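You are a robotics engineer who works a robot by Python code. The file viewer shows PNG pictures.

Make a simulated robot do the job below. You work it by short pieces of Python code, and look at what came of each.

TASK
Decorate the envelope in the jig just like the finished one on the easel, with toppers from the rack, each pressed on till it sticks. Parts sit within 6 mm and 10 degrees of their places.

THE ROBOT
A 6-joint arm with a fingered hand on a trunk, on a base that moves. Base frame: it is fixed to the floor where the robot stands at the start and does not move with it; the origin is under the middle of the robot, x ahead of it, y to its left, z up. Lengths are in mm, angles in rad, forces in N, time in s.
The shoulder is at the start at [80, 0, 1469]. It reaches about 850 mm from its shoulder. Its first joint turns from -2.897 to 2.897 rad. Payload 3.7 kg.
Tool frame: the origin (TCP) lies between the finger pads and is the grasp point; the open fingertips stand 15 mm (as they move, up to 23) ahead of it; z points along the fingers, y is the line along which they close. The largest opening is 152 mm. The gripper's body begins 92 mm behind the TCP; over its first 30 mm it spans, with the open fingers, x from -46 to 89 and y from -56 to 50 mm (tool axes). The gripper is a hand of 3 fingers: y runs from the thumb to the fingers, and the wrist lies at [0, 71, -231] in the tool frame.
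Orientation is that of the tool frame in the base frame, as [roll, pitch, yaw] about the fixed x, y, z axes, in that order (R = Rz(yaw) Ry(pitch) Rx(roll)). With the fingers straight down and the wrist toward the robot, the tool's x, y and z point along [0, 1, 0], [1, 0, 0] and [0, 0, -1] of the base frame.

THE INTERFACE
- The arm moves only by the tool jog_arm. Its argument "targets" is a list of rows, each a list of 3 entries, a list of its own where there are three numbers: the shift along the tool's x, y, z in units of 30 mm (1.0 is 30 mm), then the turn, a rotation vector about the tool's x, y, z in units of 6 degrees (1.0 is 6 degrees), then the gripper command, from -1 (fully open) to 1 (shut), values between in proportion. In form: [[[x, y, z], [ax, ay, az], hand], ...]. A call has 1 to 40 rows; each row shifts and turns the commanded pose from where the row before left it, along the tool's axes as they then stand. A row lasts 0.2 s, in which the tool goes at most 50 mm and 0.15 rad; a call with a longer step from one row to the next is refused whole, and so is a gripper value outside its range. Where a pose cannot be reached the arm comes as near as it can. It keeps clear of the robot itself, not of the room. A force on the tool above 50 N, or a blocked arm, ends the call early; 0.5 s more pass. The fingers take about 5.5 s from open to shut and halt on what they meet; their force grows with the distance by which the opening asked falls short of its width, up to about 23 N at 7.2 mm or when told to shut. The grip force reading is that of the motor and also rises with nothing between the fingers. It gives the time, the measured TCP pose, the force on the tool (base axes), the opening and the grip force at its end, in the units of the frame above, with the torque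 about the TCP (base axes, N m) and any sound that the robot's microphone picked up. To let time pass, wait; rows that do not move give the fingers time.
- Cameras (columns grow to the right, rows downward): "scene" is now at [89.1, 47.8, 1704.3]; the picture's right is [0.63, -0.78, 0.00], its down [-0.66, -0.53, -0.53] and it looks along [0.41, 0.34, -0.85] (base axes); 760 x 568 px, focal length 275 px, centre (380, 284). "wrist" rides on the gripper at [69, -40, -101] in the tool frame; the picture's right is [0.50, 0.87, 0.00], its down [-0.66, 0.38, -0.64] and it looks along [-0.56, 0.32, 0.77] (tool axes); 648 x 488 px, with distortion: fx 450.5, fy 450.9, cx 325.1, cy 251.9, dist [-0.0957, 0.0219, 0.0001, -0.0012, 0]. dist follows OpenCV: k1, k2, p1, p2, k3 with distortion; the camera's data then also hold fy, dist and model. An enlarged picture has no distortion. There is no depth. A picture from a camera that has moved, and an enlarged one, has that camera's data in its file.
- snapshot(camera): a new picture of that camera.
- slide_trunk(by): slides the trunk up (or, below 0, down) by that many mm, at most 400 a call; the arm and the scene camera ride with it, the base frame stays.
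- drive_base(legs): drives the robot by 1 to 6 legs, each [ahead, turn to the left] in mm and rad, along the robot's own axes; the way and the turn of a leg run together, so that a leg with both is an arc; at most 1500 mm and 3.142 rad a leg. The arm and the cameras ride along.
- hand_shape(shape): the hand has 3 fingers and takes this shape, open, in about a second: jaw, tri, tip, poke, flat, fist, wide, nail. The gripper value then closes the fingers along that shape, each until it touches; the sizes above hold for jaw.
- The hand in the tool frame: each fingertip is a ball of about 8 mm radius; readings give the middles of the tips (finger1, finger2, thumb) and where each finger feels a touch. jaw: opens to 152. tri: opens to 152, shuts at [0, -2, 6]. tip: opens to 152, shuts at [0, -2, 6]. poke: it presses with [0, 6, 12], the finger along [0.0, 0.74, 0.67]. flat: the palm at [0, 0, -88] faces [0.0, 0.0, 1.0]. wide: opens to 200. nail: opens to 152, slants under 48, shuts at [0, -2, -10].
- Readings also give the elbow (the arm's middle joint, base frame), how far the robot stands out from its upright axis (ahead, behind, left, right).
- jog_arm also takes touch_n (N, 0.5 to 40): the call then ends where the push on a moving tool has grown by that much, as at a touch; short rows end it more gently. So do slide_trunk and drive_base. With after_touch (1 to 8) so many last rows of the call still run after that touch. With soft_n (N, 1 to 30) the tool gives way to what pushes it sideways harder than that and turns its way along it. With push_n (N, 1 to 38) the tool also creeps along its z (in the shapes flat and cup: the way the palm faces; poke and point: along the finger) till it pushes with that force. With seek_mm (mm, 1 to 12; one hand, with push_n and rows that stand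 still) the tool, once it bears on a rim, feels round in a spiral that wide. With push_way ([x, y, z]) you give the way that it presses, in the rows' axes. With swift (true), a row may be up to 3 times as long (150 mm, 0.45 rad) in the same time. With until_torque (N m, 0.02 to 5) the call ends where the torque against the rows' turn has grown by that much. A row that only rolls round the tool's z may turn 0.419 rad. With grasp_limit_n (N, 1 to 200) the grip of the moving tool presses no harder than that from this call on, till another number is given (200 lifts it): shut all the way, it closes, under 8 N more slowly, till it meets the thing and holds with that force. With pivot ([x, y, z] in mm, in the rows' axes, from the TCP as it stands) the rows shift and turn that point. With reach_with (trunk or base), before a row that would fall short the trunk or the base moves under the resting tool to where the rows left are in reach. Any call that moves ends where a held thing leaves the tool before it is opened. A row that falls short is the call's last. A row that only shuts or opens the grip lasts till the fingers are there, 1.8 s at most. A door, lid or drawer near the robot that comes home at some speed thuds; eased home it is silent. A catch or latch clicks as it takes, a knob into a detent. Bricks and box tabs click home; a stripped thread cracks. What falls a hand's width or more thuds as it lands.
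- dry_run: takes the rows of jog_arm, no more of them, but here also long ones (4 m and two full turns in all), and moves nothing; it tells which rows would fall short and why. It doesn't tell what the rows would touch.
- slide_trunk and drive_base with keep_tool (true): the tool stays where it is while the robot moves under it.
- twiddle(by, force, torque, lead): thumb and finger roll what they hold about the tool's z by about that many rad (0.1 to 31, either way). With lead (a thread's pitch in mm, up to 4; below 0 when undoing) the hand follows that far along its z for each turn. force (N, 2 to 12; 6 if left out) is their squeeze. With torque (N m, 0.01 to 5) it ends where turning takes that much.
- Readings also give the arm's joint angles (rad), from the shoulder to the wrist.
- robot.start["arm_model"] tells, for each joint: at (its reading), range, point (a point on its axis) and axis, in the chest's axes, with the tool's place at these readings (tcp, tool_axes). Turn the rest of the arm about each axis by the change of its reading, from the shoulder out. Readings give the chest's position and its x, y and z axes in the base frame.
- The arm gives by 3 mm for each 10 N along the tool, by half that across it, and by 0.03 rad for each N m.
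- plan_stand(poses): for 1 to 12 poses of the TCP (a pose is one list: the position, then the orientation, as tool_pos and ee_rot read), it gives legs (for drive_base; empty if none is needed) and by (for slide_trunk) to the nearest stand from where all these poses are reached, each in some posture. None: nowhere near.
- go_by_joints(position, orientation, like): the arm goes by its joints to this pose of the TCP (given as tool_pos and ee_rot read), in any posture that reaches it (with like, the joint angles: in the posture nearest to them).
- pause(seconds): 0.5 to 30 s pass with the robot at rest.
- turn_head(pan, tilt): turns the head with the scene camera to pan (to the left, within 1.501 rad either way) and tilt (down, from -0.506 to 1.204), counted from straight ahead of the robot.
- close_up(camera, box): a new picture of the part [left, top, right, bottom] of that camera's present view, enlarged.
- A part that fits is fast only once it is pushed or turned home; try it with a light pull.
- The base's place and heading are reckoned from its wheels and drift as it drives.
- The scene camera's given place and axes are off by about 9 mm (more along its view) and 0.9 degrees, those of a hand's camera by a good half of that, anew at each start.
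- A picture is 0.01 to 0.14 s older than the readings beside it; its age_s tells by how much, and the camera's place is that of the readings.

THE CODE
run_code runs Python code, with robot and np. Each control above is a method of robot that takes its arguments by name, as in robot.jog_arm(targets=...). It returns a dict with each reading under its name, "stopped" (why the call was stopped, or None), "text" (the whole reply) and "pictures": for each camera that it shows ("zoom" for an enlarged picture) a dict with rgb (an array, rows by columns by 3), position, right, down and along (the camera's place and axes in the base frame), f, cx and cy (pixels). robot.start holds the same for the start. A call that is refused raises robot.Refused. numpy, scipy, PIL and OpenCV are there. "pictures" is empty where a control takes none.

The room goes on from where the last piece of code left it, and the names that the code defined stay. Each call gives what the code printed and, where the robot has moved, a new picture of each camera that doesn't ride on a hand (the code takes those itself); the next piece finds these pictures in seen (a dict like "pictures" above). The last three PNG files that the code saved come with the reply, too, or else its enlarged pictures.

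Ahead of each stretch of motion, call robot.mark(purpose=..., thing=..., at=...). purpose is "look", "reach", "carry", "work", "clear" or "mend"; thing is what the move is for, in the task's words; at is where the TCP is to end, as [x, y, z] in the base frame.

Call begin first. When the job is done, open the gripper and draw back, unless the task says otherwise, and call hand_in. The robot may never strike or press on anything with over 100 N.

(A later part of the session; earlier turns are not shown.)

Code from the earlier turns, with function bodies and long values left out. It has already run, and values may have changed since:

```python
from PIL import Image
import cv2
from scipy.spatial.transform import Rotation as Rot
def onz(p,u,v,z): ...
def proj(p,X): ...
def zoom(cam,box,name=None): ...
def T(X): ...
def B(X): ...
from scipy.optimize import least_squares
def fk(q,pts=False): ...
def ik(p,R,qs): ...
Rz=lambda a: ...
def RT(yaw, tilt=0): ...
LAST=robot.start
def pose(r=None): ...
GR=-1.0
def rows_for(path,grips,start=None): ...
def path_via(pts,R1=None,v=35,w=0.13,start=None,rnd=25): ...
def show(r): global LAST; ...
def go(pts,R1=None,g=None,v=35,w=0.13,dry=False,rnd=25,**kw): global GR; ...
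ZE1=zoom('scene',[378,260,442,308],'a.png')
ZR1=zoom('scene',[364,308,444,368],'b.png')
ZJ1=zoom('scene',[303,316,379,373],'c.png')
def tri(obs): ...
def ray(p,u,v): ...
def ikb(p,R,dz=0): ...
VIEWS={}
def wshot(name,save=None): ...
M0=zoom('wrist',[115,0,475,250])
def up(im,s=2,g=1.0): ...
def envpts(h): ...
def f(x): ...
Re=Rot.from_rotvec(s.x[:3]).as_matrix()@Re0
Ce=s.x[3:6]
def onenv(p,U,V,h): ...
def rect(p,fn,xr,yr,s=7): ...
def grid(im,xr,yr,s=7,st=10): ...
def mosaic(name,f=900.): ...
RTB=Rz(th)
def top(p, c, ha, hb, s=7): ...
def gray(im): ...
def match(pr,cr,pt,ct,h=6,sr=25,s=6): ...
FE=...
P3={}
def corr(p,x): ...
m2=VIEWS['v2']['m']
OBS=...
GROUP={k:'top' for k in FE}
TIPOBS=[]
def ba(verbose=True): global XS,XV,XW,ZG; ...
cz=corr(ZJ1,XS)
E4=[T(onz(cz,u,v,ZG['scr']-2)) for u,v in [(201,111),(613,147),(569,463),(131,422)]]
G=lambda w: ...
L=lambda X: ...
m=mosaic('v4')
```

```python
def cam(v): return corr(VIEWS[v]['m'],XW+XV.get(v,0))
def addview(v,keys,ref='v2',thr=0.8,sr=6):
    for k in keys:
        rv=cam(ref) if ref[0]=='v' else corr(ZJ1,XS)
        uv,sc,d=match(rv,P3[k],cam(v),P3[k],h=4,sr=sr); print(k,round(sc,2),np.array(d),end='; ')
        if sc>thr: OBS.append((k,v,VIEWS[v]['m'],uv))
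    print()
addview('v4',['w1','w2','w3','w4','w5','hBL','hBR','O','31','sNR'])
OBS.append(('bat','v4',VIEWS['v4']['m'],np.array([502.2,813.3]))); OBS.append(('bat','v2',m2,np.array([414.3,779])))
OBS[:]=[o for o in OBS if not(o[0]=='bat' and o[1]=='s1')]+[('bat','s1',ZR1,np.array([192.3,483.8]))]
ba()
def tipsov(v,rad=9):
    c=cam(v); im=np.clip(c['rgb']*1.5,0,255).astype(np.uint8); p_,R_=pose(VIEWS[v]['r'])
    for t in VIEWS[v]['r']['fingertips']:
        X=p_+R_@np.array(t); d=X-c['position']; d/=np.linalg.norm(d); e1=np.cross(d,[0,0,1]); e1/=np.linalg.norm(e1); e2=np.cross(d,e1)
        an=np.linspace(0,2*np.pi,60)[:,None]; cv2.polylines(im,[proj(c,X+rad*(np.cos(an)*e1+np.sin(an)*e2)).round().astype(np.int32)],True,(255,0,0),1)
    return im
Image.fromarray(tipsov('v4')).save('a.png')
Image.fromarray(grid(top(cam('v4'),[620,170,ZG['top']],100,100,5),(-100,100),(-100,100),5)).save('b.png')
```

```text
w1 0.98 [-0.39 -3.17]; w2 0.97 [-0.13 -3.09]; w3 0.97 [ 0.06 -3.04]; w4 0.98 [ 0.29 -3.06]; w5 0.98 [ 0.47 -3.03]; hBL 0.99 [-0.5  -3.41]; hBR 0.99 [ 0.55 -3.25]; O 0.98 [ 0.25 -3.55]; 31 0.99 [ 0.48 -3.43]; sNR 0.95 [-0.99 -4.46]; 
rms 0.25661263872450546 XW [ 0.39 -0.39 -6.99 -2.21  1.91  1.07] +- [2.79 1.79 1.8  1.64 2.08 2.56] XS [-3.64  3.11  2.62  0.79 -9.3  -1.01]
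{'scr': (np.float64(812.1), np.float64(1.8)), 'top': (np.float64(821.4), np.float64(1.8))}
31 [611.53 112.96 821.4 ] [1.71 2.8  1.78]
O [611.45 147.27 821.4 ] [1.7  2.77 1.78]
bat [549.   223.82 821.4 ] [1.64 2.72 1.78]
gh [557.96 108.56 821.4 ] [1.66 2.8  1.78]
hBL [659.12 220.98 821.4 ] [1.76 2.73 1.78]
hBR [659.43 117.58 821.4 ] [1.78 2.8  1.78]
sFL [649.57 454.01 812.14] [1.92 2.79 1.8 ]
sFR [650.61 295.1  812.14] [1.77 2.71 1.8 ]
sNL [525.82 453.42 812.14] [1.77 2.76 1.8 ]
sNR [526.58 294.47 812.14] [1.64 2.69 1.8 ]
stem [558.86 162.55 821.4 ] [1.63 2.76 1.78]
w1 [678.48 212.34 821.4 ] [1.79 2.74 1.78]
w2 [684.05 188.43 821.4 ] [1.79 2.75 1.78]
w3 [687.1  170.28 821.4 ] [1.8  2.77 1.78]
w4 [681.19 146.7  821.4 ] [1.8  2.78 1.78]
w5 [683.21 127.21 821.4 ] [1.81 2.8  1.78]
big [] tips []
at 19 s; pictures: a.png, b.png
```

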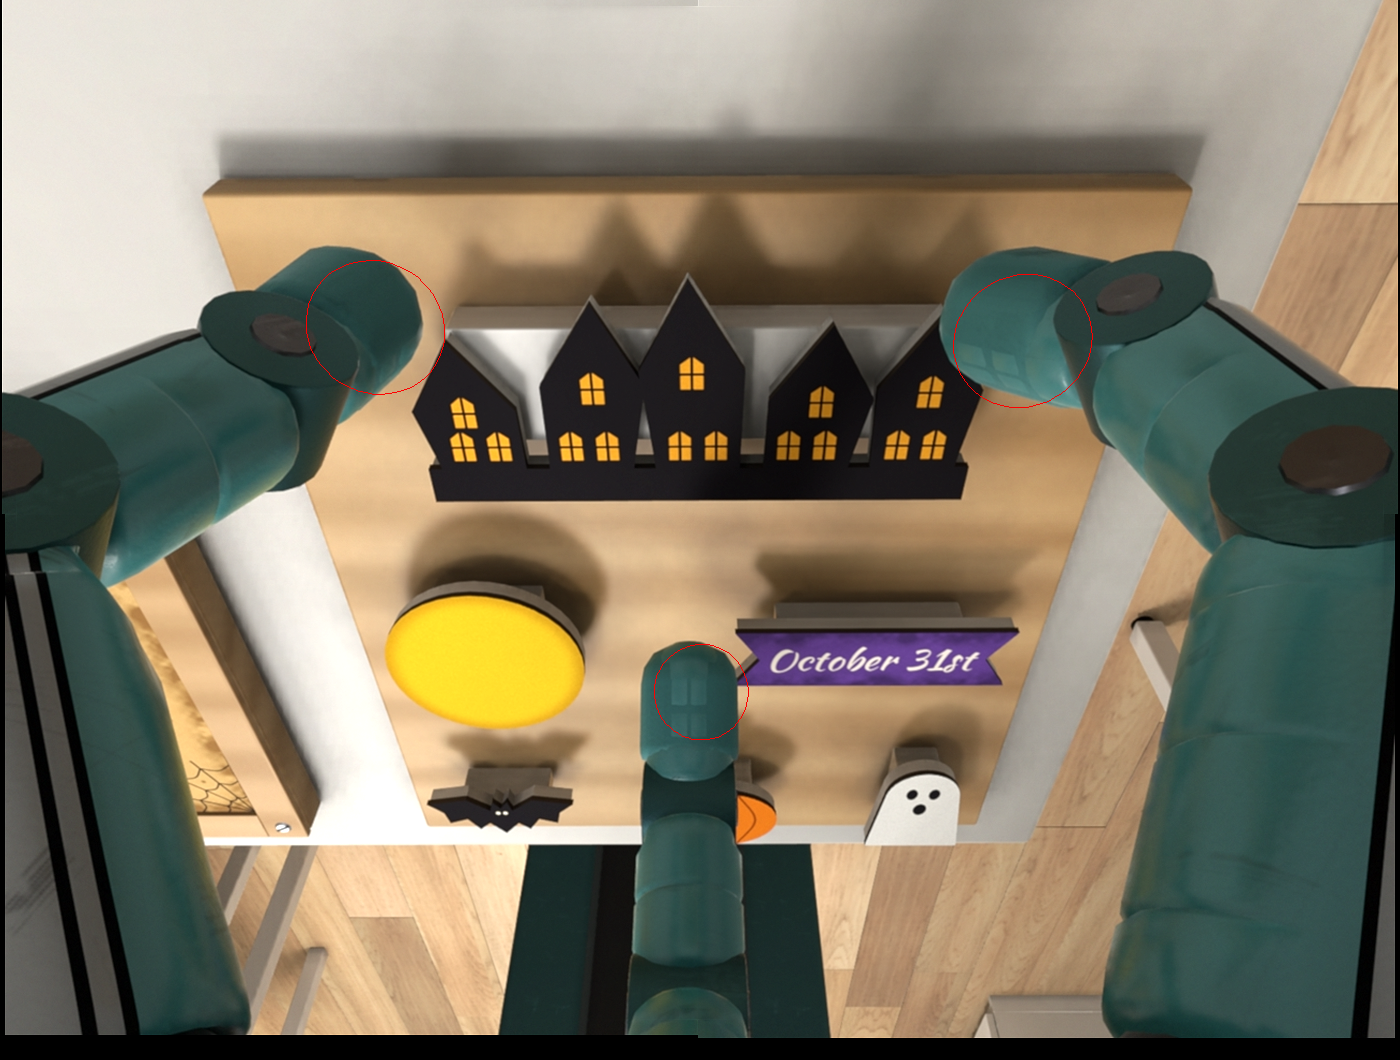

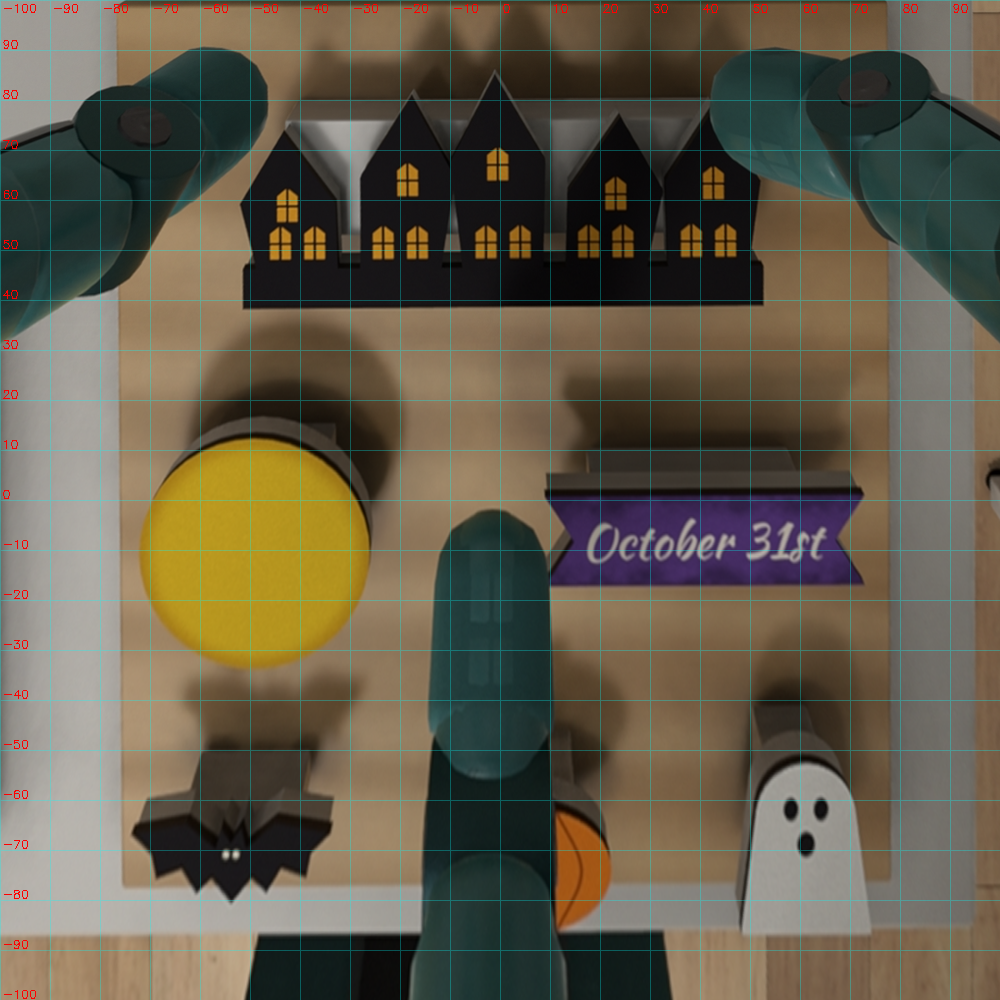

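```python
p_,R_=pose(VIEWS['v4']['r']); tp=VIEWS['v4']['r']['fingertips']
TIPOBS[:]=[('v4',p_+R_@np.array(tp[0]),np.array([1013,317])),('v4',p_+R_@np.array(tp[1]),np.array([689,690])),('v4',p_+R_@np.array(tp[2]),np.array([352,316]))]
p_,R_=pose(VIEWS['v2']['r']); TIPOBS.append(('v2',p_+R_@np.array(VIEWS['v2']['r']['fingertips'][1]),np.array([690,788])))
ba()
c4=cam('v4')
print('rack corner',T(tri([(c4,204,194),(cam('v2'),273,328)])[0]),T(tri([(c4,1192,188),(cam('v2'),787,317)])[0]))
for nm,u,v in [('hBL',437,501),('hBR',962,499),('H1',447,342),('H2',590,301),('H3',688,278),('H4',833,322),('banTL',736,632),('banTR',1019,631),('banBR',1002,685),('batL',428,803),('batR',574,802),('batB',507,833)]: print(nm,T(onz(c4,u,v,ZG['top'])))
```

```text
rms 0.27383945752382793 XW [ 2.68  0.92 -4.22 -3.43 -0.29  3.88] +- [0.38 0.41 0.66 1.57 1.94 2.28] XS [-3.91  5.25  3.93  0.11 -6.83  1.51]
{'scr': (np.float64(811.0), np.float64(1.0)), 'top': (np.float64(820.2), np.float64(0.9))}
31 [609.13 111.41 820.15] [0.56 0.48 0.91]
O [609.15 145.66 820.15] [0.56 0.49 0.91]
bat [547.02 222.31 820.15] [0.72 0.65 0.91]
gh [555.61 107.17 820.15] [0.64 0.56 0.91]
hBL [656.98 219.08 820.15] [0.57 0.51 0.91]
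hBR [656.97 115.86 820.15] [0.52 0.44 0.91]
sFL [648.14 451.76 810.95] [1.07 1.05 0.98]
sFR [648.7  293.1  810.95] [0.69 0.66 0.98]
sNL [524.62 451.62 810.95] [1.11 1.15 0.98]
sNR [524.86 292.94 810.95] [0.83 0.79 0.98]
stem [556.69 161.1  820.15] [0.64 0.58 0.91]
w1 [676.28 210.38 820.15] [0.54 0.48 0.91]
w2 [681.77 186.5  820.15] [0.52 0.45 0.91]
w3 [684.76 168.37 820.15] [0.51 0.43 0.91]
w4 [678.78 144.85 820.15] [0.5  0.42 0.91]
w5 [680.74 125.4  820.15] [0.5  0.42 0.91]
big [] tips [-0.07  7.2   2.08 -4.82  1.82 -3.62 -6.91  2.26]
rack corner [711.99 251.86 806.09] [711.78  82.94 804.74]
hBL [656.37 219.46 820.15]
hBR [656.65 115.5  820.15]
H1 [691.31 211.04 820.15]
H2 [698.87 185.6  820.15]
H3 [702.9  169.09 820.15]
H4 [694.91 144.45 820.15]
banTL [618.94 159.35 820.15]
banTR [619.16  95.91 820.15]
banBR [600.77  95.84 820.15]
batL [552.09 241.84 820.15]
batR [552.54 201.98 820.15]
batB [537.29 222.38 820.15]
at 19 s; pictures: none, as the robot has not moved
```

```python
def grip(g,n=1,**kw):
    global GR
    GR=g; return show(robot.jog_arm(targets=[[[0,0,0],[0,0,0],g]]*n,**kw))
def view(n,save='a.png',gain=1.3):
    wshot(n); m=mosaic(n)
    if save: Image.fromarray(np.clip(m['rgb']*gain,0,255).astype(np.uint8)).save(save)
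robot.mark(purpose='reach',thing='houses topper',at=L([683,167.5,825.7]))
r=go([B([683,167.5,825.7])],RT(-120),v=8,touch_n=3)
if r['stopped'] is None:
    r=grip(1.0,2,grasp_limit_n=5); print(r['text'])
view('v5')
```

```text
t 20.7 stopped None T [683.31 169.32 824.  ] rot [3.141, 0.001, -0.259] F [-0.1, -0.1, 0.2] w 86.3 ff 0.1 tips [[43.3, 25.7, 5.7], [-43.5, 25.1, 6.1], [-0.1, -51.9, 7.0]]
   {"joints allow a turn about the tool's z of": [0.873, -0.349]}
t 22.7 stopped None T [683.89 169.57 824.  ] rot [3.142, 0.001, -0.255] F [1.4, -0.6, -0.2] w 46.7 ff 4.9 tips [[28.6, 16.8, 6.5], [-27.6, 15.5, 6.2], [0.1, -29.8, 6.2]]
   {'mean force': [0.28, -0.04, 0.0], 'touch': [[22.0, 15.0, 5.8], [-22.9, 13.5, 6.1], [-1.5, -24.3, 5.9]], "joints allow a turn about the tool's z of": [0.873, -0.349]}
t: 22.7
tool_pos: [616.7, 340.8, 824.0]
ee_rot: [3.142, 0.001, -0.255]
wrist_force: [1.4, -0.6, -0.2]
mean force: [0.28, -0.04, 0.0]
wrist_torque: [0.03, 0.02, -0.03]
grip_width: 46.7
finger_force: 4.9
shape: jaw
fingertips: [[28.6, 16.8, 6.5], [-27.6, 15.5, 6.2], [0.1, -29.8, 6.2]]
touch: [[22.0, 15.0, 5.8], [-22.9, 13.5, 6.1], [-1.5, -24.3, 5.9]]
joint angles: [0.18, 0.433, 0.0, 0.805, 0.749, -1.119, 1.587]
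elbow: [362.6, 257.8, 1174.4]
joints allow a turn about the tool's z of: [0.873, -0.349]
trunk travel left (down, up): [-829.0, 11.0]
robot x, y, heading: [111.4, 226.9, 0.236]
stands out: [628.0, 268.0, 304.0, 304.0]
chest position: [111.3, 229.6, 1468.7]
chest axes: [[0.9715, 0.2372, -0.0003], [-0.2372, 0.9715, -0.0001], [0.0003, 0.0002, 1.0]]
head pan, tilt: [0.119, 0.998]
at 23 s; pictures: scene, a.png
```

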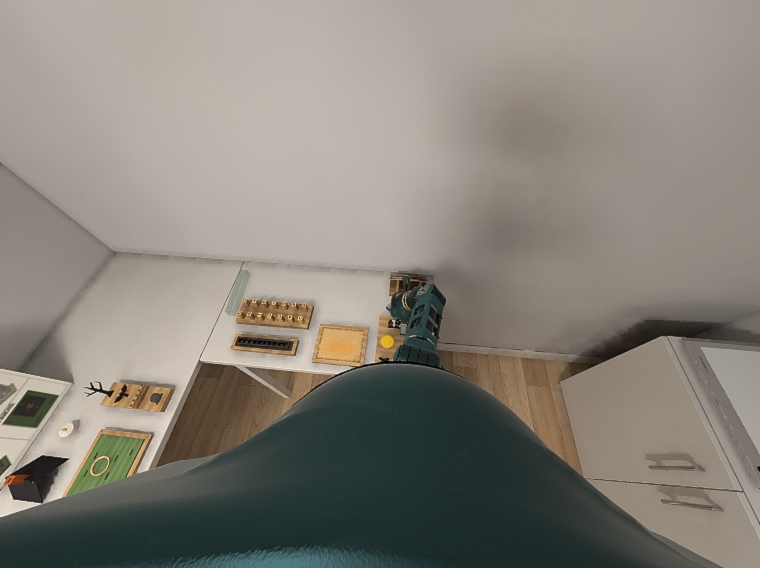

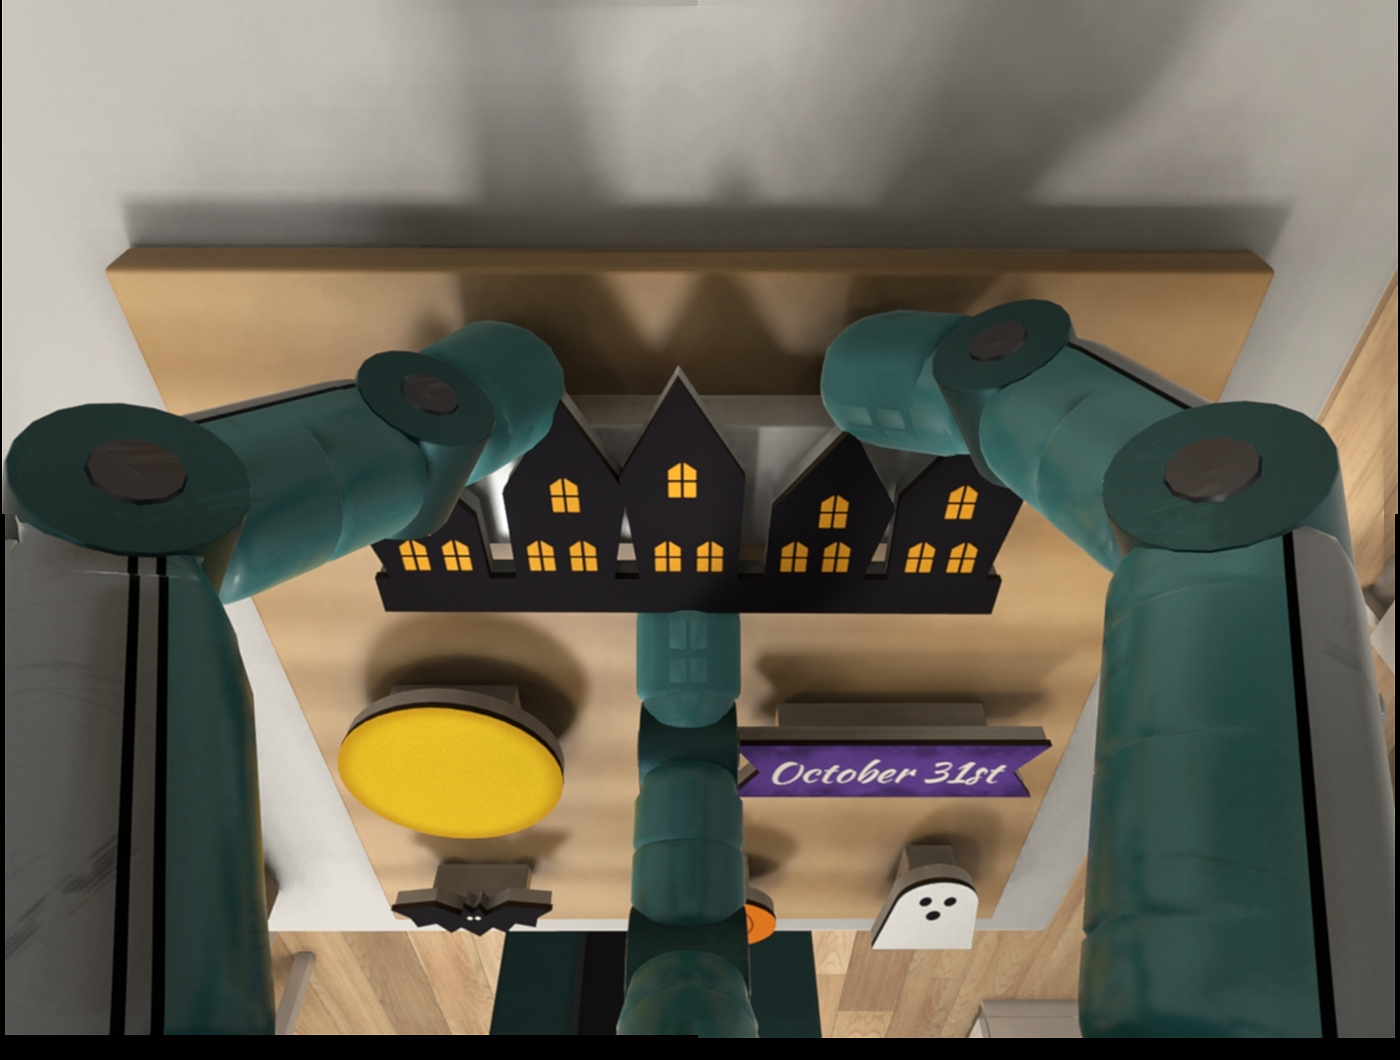

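```python
W=VIEWS['v5']['W']; p_,R_=pose(VIEWS['v5']['r'])
Rc=np.array([W['right'],W['down'],W['along']]).T; print(R_.T@(W['position']-p_)); print((R_.T@Rc).T.round(4).tolist())
acc=[]
for v in VIEWS:
    W=VIEWS[v]['W']; p_,R_=pose(VIEWS[v]['r']); Rc=np.array([W['right'],W['down'],W['along']]).T
    print(v,R_.T@(W['position']-p_),Rot.from_matrix(R_.T@Rc).as_rotvec()*1000)
    if v in('v1','v5'): acc.append((R_.T@(W['position']-p_),Rot.from_matrix(R_.T@Rc).as_rotvec()))
CT=np.mean([a[0] for a in acc],0); CR=Rot.from_rotvec(np.mean([a[1] for a in acc],0)).as_matrix()
def tool_of(W):
    R=Rot.from_matrix(np.array([W['right'],W['down'],W['along']]).T@CR.T).as_matrix(); return np.array(W['position'])-R@CT,R
def pose(r=None):
    if r is None: return tool_of(robot.snapshot(camera='wrist')['pictures']['wrist'])
    return np.array(r['tool_pos'],float),Rot.from_euler('xyz',r['ee_rot']).as_matrix()
p_,R_=tool_of(VIEWS['v4']['W']); tp=VIEWS['v4']['r']['fingertips']
TIPOBS[:]=[('v4',p_+R_@np.array(tp[0]),np.array([1013,317])),('v4',p_+R_@np.array(tp[1]),np.array([689,690])),('v4',p_+R_@np.array(tp[2]),np.array([352,316]))]
p_,R_=tool_of(VIEWS['v2']['W']); TIPOBS.append(('v2',p_+R_@np.array(VIEWS['v2']['r']['fingertips'][1]),np.array([690,788])))
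addview('v5',['O','31','bat'],ref='v4')
ba()
cz=corr(ZJ1,XS); ZENV=ZG['scr']-2
E4=np.array([T(onz(cz,u,v,ZENV+1)) for u,v in [(201,111),(613,147),(569,463),(131,422)]]); print(E4,E4.mean(0))
EC=E4.mean(0); EC[2]=ZENV
Image.fromarray(grid(top(cz,EC,65,85,7),(-85,85),(-65,65),7)).save('a.png')
K=146/142.
def model_img(h,ha=65,hb=85,s=7): return rect(M0,lambda X,Y:np.stack([X,Y,0*X+h],-1)/K@Re.T+Ce,(-hb,hb),(-ha,ha),s)
Image.fromarray(grid(np.clip(model_img(4.8)*1.7,0,255).astype(np.uint8),(-85,85),(-65,65),7)).save('b.png')
```

```text
[  70.22  -40.28 -101.15]
[[0.5003, 0.8659, -0.0009], [-0.6626, 0.3822, -0.6442], [-0.5574, 0.3228, 0.7648]]
v1 [  69.43  -39.15 -100.28] [-633.03 -365.47 1003.07]
v2 [  70.25  -40.16 -100.42] [-636.68 -363.96 1003.16]
v3 [  70.45  -39.66 -101.29] [-631.4  -367.14 1003.24]
v4 [  68.47  -40.82 -101.03] [-631.56 -364.13 1000.22]
v5 [  70.22  -40.28 -101.15] [-634.28 -365.07 1002.5 ]
O 1.0 [-0.33 -0.3 ]; 31 1.0 [-0.36 -0.35]; bat 0.99 [-0.11 -0.07]; 
rms 0.26999937043168026 XW [ 1.24  1.19 -3.98 -3.4   0.23  1.88] +- [0.36 0.39 0.62 1.49 1.83 2.11] XS [-4.39  5.66  3.91  0.04 -8.09 -0.05]
{'scr': (np.float64(811.0), np.float64(0.8)), 'top': (np.float64(820.1), np.float64(0.7))}
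31 [608.75 112.75 820.1 ] [0.52 0.42 0.73]
O [608.71 146.99 820.1 ] [0.52 0.42 0.73]
bat [546.43 223.46 820.1 ] [0.66 0.56 0.73]
gh [555.26 108.4  820.1 ] [0.58 0.5  0.73]
hBL [656.36 220.48 820.1 ] [0.53 0.43 0.73]
hBR [656.58 117.28 820.1 ] [0.49 0.39 0.73]
sFL [647.08 453.09 810.97] [1.   0.92 0.79]
sFR [647.94 294.46 810.97] [0.64 0.56 0.79]
sNL [523.59 452.7  810.97] [1.03 1.   0.79]
sNR [524.13 294.07 810.97] [0.75 0.67 0.79]
stem [556.23 162.31 820.1 ] [0.58 0.51 0.73]
w1 [675.68 211.82 820.1 ] [0.5  0.41 0.73]
w2 [681.22 187.95 820.1 ] [0.48 0.39 0.73]
w3 [684.25 169.82 820.1 ] [0.48 0.37 0.73]
w4 [678.33 146.3  820.1 ] [0.47 0.37 0.73]
w5 [680.32 126.86 820.1 ] [0.47 0.37 0.73]
big [] tips [-0.92  7.92  1.49 -4.51  0.25 -2.46 -0.55  0.28]
[[641.03 446.84 809.97]
 [641.8  301.12 809.97]
 [530.84 300.86 809.97]
 [529.99 446.27 809.97]] [585.91 373.77 809.97]
at 23 s; pictures: a.png, b.png
```

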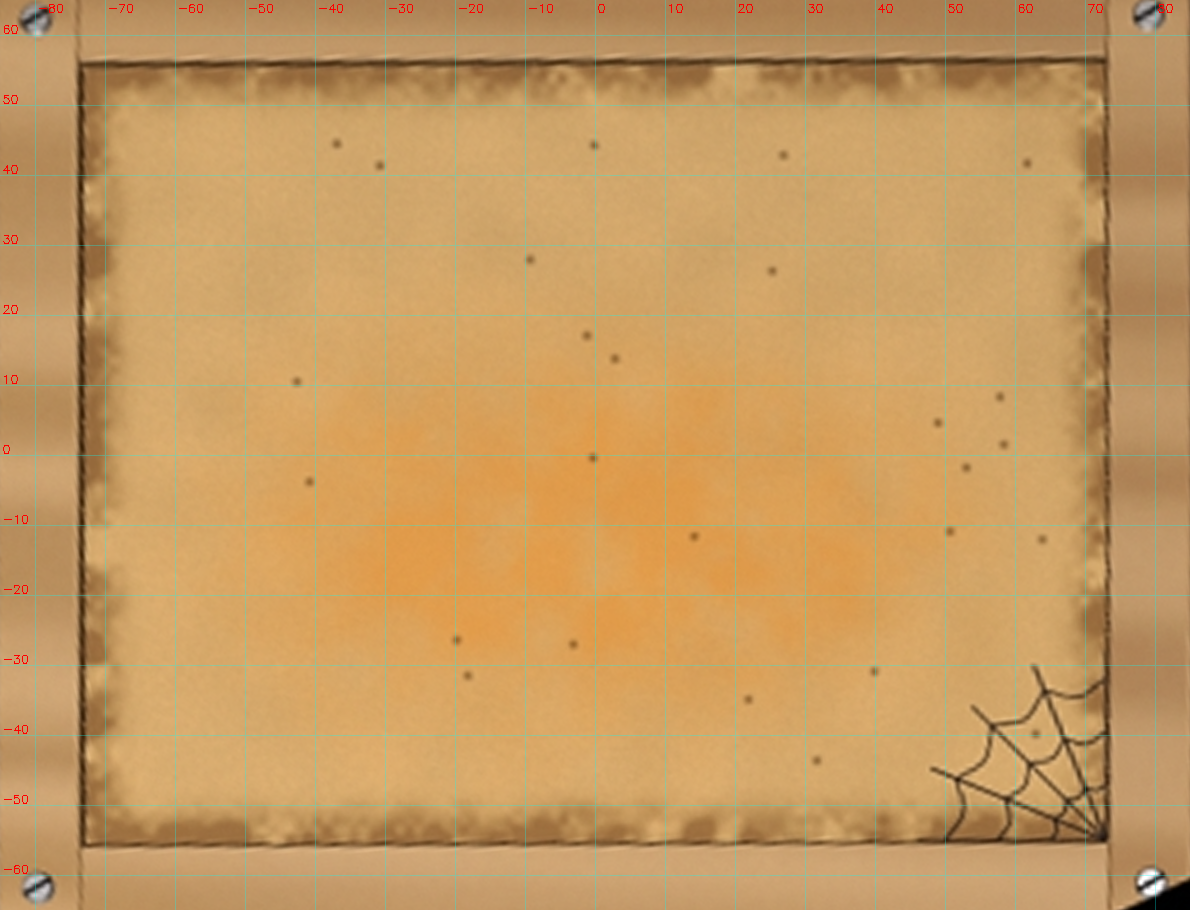

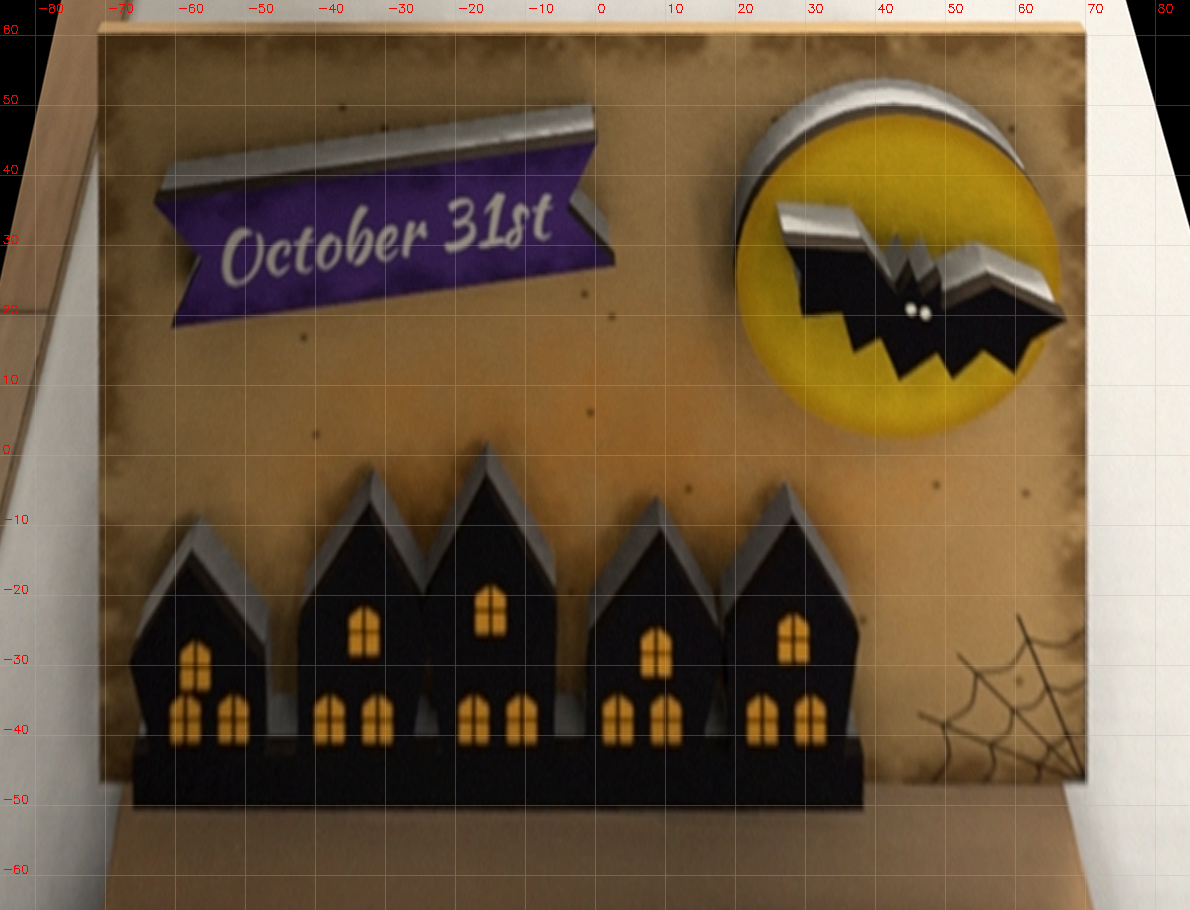

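```python
EC=np.array([586.2,373.8,ZENV]); EA=0.3
def E2T(x,y,z=0):
    c,s=np.cos(np.radians(EA)),np.sin(np.radians(EA)); X,Y=c*x-s*y,s*x+c*y
    return np.array([EC[0]+Y,EC[1]-X,EC[2]+z])
def T2E(P):
    c,s=np.cos(np.radians(EA)),np.sin(np.radians(EA)); X,Y=EC[1]-P[1],P[0]-EC[0]
    return np.array([c*X+s*Y,-s*X+c*Y])
def rigid(A,Bb):
    A=np.array(A)[:,:2]; Bb=np.array(Bb)[:,:2]; a=A-A.mean(0); b=Bb-Bb.mean(0)
    ang=np.arctan2((a[:,0]*b[:,1]-a[:,1]*b[:,0]).sum(),(a*b).sum()); R=Rz(ang)[:2,:2]
    return ang,(lambda P:R@(np.array(P)[:2]-A.mean(0))+Bb.mean(0))
c5=cam('v5'); now=[T(onz(c5,386,611,ZG['top'])),T(onz(c5,991,614,ZG['top']))]; print(now)
ang,F=rigid(now,[E2T(-66,-50.6),E2T(38.3,-50.6)])
p_,R_=pose(); pt=T(p_); tgt=F(pt); print(np.degrees(ang),tgt)
Rt=Rz(ang)@R_
robot.mark(purpose='carry',thing='houses topper',at=L([*tgt,825]))
go([B([pt[0],pt[1],862]),B([*tgt,862]),B([*tgt,834])],Rt,v=22,rnd=20)
print(LAST['joint angles'])
view('v6'); zoom('scene',[303,316,379,373],'b.png');
```

```text
[array([655.89, 221.51, 820.1 ]), array([655.63, 117.39, 820.1 ])]
0.44360389955914287 [564.24 387.96]
t 26.4 stopped None T [563.1  387.98 835.  ] rot [3.142, 0.003, -0.255] F [-0.5, -0.4, 0.1] w 46.8 ff 5.2 tips [[28.6, 16.8, 6.5], [-27.6, 15.5, 6.2], [0.1, -29.8, 6.2]]
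   {'touch': [[22.2, 14.9, 6.4], [-23.4, 13.1, 5.6], [-0.3, -23.1, 5.8]], "joints allow a turn about the tool's z of": [0.349, -5.585]}
[-0.469, 0.066, 0.0, 1.386, 0.485, -0.911, 2.34]
at 26 s; pictures: scene, a.png, b.png
```

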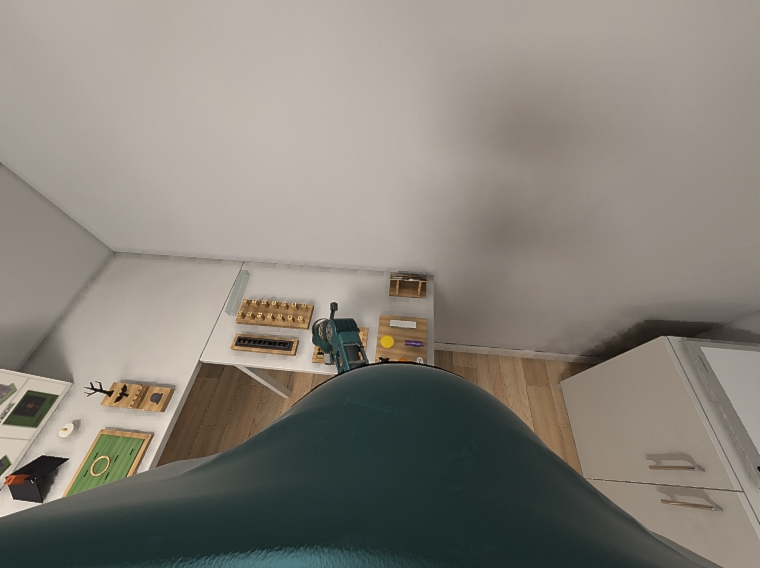

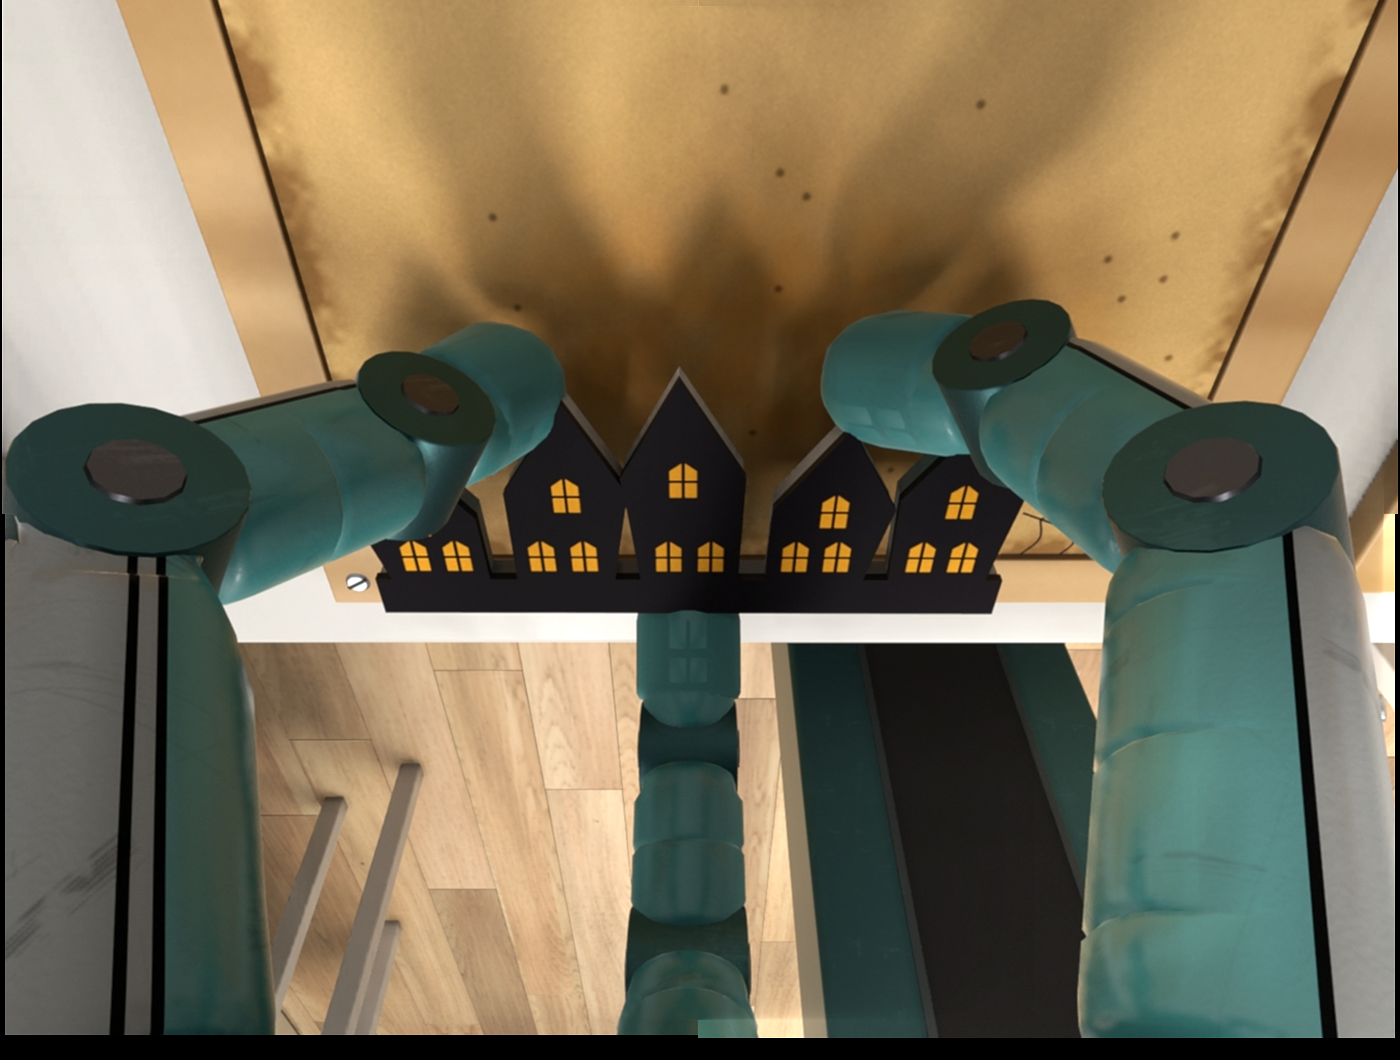

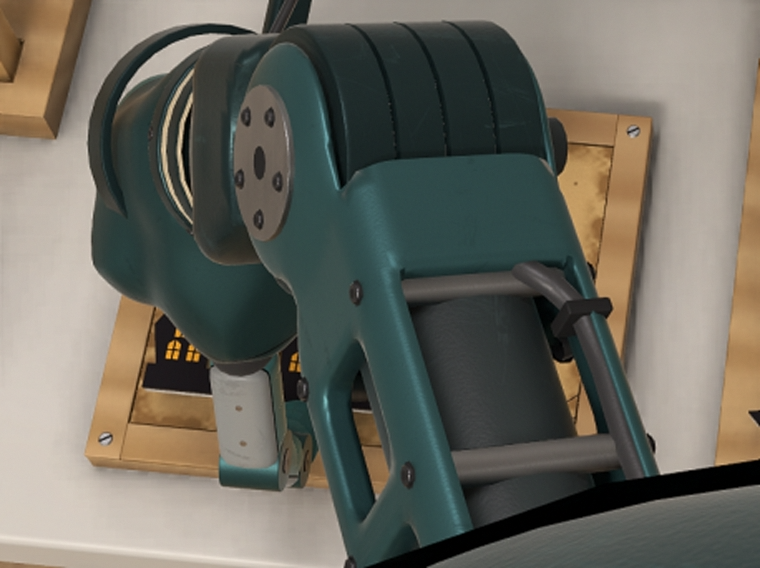

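```python
spx=[(336.5,143.5),(379.5,165.5),(594,145.5),(783.5,155.5),(1027,163),(530,259.5),(772,271),(587,335.5),(615,358.5),(297,381.5),(309.5,482),(593,458),(694,536.5),(1000,397),(938,423),(1004,444.5),(966,467.5),(950,531.5),(1042,539.5),(457,640),(468,675.5),(573.5,644.5),(748.5,699.5),(874.5,671.5),(817,760.5)]
SP=np.array([T2E([585.91+65-v/7,373.77-(u/7-85)]) for u,v in spx])
def spots(c,sr=2.5):
    out=[]
    for x,y in SP:
        P=E2T(x,y); uv=proj(c,B(P)); h,w=c['rgb'].shape[:2]
        if not(20<uv[0]<w-20 and 20<uv[1]<h-20): continue
        im=top(c,P,sr+2,sr+2,10); g=np.log(im[...,0].astype(np.float32)+5)
        if (im[...,0].astype(int)-im[...,2]).min()<3: continue
        d=cv2.GaussianBlur(g,(0,0),10)-cv2.GaussianBlur(g,(0,0),4); d=d[20:-20,20:-20]; j,i=np.unravel_index(d.argmax(),d.shape)
        if d.max()>0.1 and 0<i<d.shape[1]-1 and 0<j<d.shape[0]-1: out.append(((x,y),proj(c,B([P[0]+sr-j/10,P[1]-(i/10-sr),P[2]]))))
    return out
def locate(v):
    global EC,EA
    c=cam(v); o=spots(c)
    def f(x):
        global EC,EA
        EC=x[:3].copy(); EA=x[3]
        return np.concatenate([proj(c,B(E2T(*e)))-uv for e,uv in o])
    if len(o)<4: print('too few',len(o)); return
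    s=least_squares(f,np.r_[EC,EA],loss='soft_l1'); r=f(s.x); print('n',len(o),'EC',EC,'EA',round(EA,2),'res',np.median(np.abs(r)).round(2),np.abs(r).max().round(1))
locate('v6')
c6=cam('v6'); p_,R_=pose(); pt=T(p_); zt=ZG['top']+pt[2]-tool_of(VIEWS['v5']['W'])[0][2]
now=[T(onz(c6,386.5,611.5,zt)),T(onz(c6,991.5,614,zt))]; print(pt,[T2E(n) for n in now])
ang,F=rigid(now,[E2T(-66,-50.6),E2T(38.3,-50.6)]); tgt=F(pt); print(np.degrees(ang),tgt)
print('screw',[(z,T2E(T(onz(c6,357.5,583,z)))) for z in (809,811,813)],T2E(P3['sNL']))
```

```text
n 12 EC [585.19 374.01 808.67] EA 0.35 res 0.2 0.5
[563.67 388.03 833.88] [array([-66.2 , -50.22]), array([ 37.91, -50.69])]
0.2598641016125168 [563.53 387.87]
screw [(809, array([-80.32, -63.11])), (811, array([-79.26, -61.19])), (813, array([-78.21, -59.27]))] [-79.07 -61.13]
at 26 s; pictures: none, as the robot has not moved
```

```python
robot.mark(purpose='carry',thing='houses topper',at=L([*tgt,825]))
r=go([B([*tgt,825.0])],Rz(ang)@R_,v=4,touch_n=2)
print(T(pose()[0]))
r=grip(G(58),1)
view('v7')
```

```text
t 27.8 stopped stopped in row 4: the force on the tool changed by as much as was asked; the commanded pose now lies on the row's line, as far along as the tool got T [565.09 388.07 827.3 ] rot [-3.14, 0.003, -0.246] F [-0.1, 0.5, 1.8] w 46.4 ff 4.8 tips [[28.6, 16.8, 6.5], [-27.6, 15.5, 6.2], [0.1, -29.8, 6.2]]
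   {'touch': [[21.6, 15.1, 5.8], [-23.9, 13.1, 7.5], [0.6, -24.0, 5.3]], "joints allow a turn about the tool's z of": [0.349, -5.585], 'stopped in row 4': "the force on the tool changed by as much as was asked; the commanded pose now lies on the row's line, as far along as the tool got"}
[564.49 387.41 827.25]
t 29.1 stopped None T [565.09 388.07 827.8 ] rot [-3.14, 0.003, -0.246] F [-0.7, 0.1, 2.9] w 57.8 ff 0.3 tips [[34.4, 18.3, 5.7], [-32.8, 19.0, 6.0], [-0.2, -35.5, 5.6]]
   {'mean force': [0.73, 0.19, 1.59], 'touch': [None, [-33.1, 19.8, 14.7], None], "joints allow a turn about the tool's z of": [0.349, -5.585]}
at 29 s; pictures: scene, a.png
```

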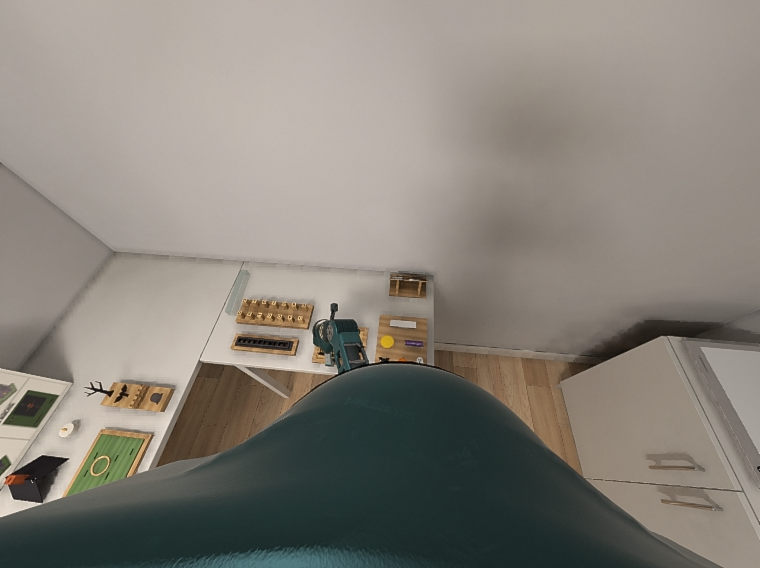

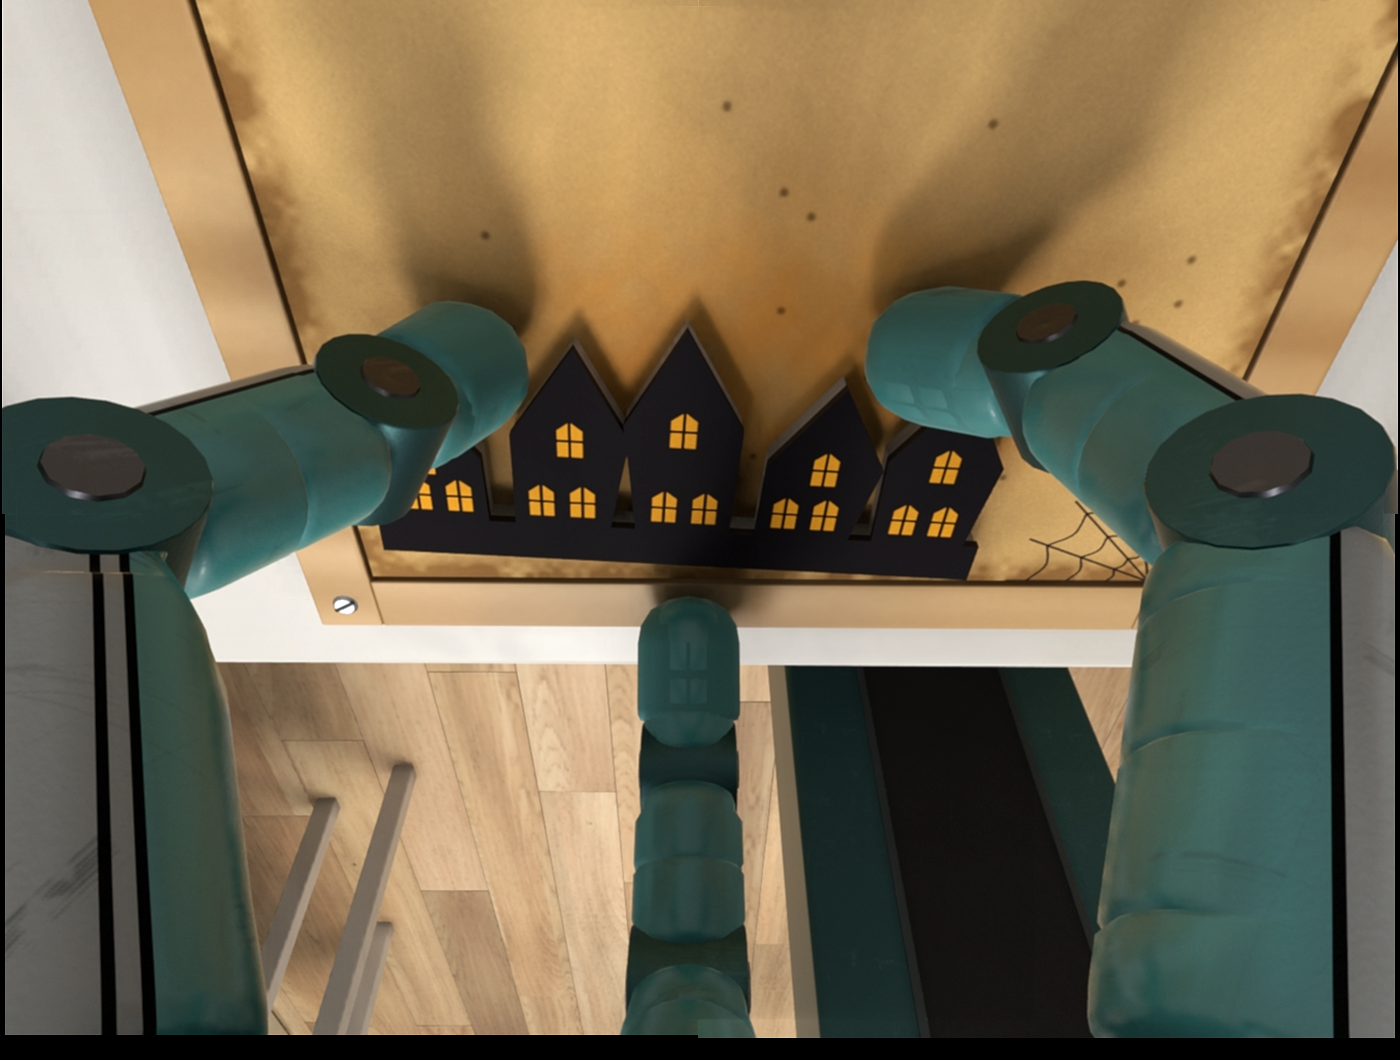

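```python
locate('v7'); c7=cam('v7'); TH=4.8
def ept(c,u,v,h): return T2E(T(onz(c,u,v,EC[2]+h)))
HM=np.array([[-66,-50.6],[38.3,-50.6],[-14.9,-22.2],[28.4,-26.2],[-33,-25.2]])
now=np.array([ept(c7,u,v,TH) for u,v in [(383,549),(967,580),(684,431.5),(946,467.5),(569.5,440.5)]]); print(now)
ang,F=rigid(HM,now); print('angle',np.degrees(ang),'centre err',F([-14,-28])-[-14,-28],'corner errs',np.linalg.norm(now-HM,axis=1))
def etop(c,h,ha=65,hb=85,s=7):
    ca,sa=np.cos(np.radians(EA)),np.sin(np.radians(EA))
    return rect(c,lambda x,y:np.stack([EC[0]+sa*x+ca*y,EC[1]-(ca*x-sa*y),0*x+EC[2]+h],-1)@RTB.T,(-hb,hb),(-ha,ha),s)
Image.fromarray(cv2.addWeighted(etop(c7,TH),0.7,model_img(TH),0.8,0)).save('a.png')
```

```text
n 8 EC [585.61 373.56 809.08] EA 0.29 res 0.13 0.6
[[-67.55 -44.41]
 [ 36.51 -50.97]
 [-14.65 -19.13]
 [ 28.   -25.78]
 [-32.85 -21.02]]
angle -3.59354734587939 centre err [-0.22  2.97] corner errs [6.38 1.83 3.08 0.58 4.19]
at 29 s; pictures: a.png
```

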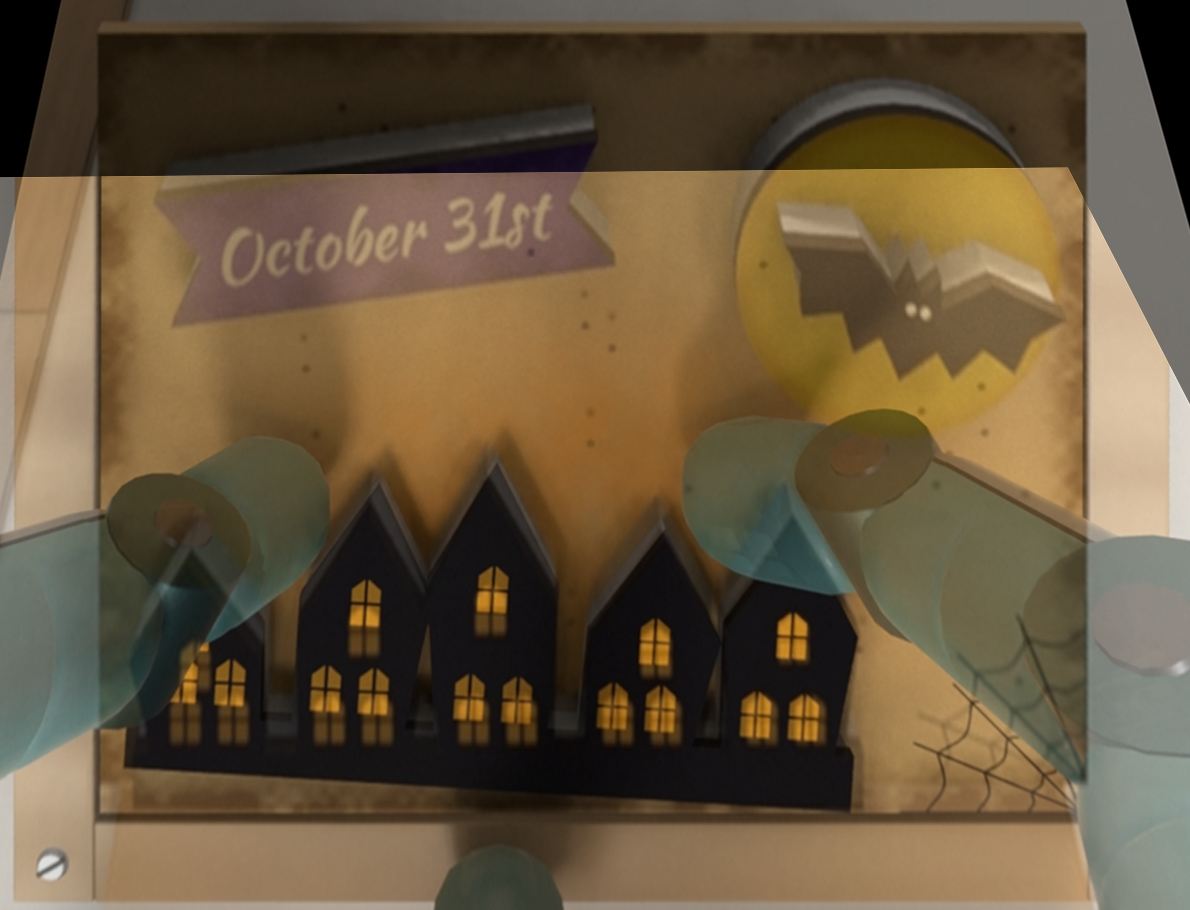

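```python
def run(pa,gs,**kw):
    global GR
    GR=gs[-1]; return show(robot.jog_arm(targets=rows_for(pa,gs),**kw))
P=E2T(-15,-33); pt=T(pose()[0])
robot.mark(purpose='work',thing='houses topper',at=L([P[0],P[1],829]))
pa=path_via([B([pt[0],pt[1],842]),B([P[0],P[1],842]),B([P[0],P[1],834])],RT(-120),v=3.2,rnd=6)
gs=[GR]*3+[G(2)]*(len(pa)-3); print(len(pa))
r=run(pa,gs)
view('v8','a.png')
```

```text
12
t 32.0 stopped None T [551.72 388.75 834.8 ] rot [-3.141, 0.005, -0.264] F [-0.6, -0.1, 1.4] w 0.3 ff 2.3 tips [[7.4, 5.4, 8.0], [-7.8, 4.9, 8.7], [-1.3, -7.1, 6.9]]
   {"joints allow a turn about the tool's z of": [0.349, -5.585]}
at 32 s; pictures: scene, a.png
```

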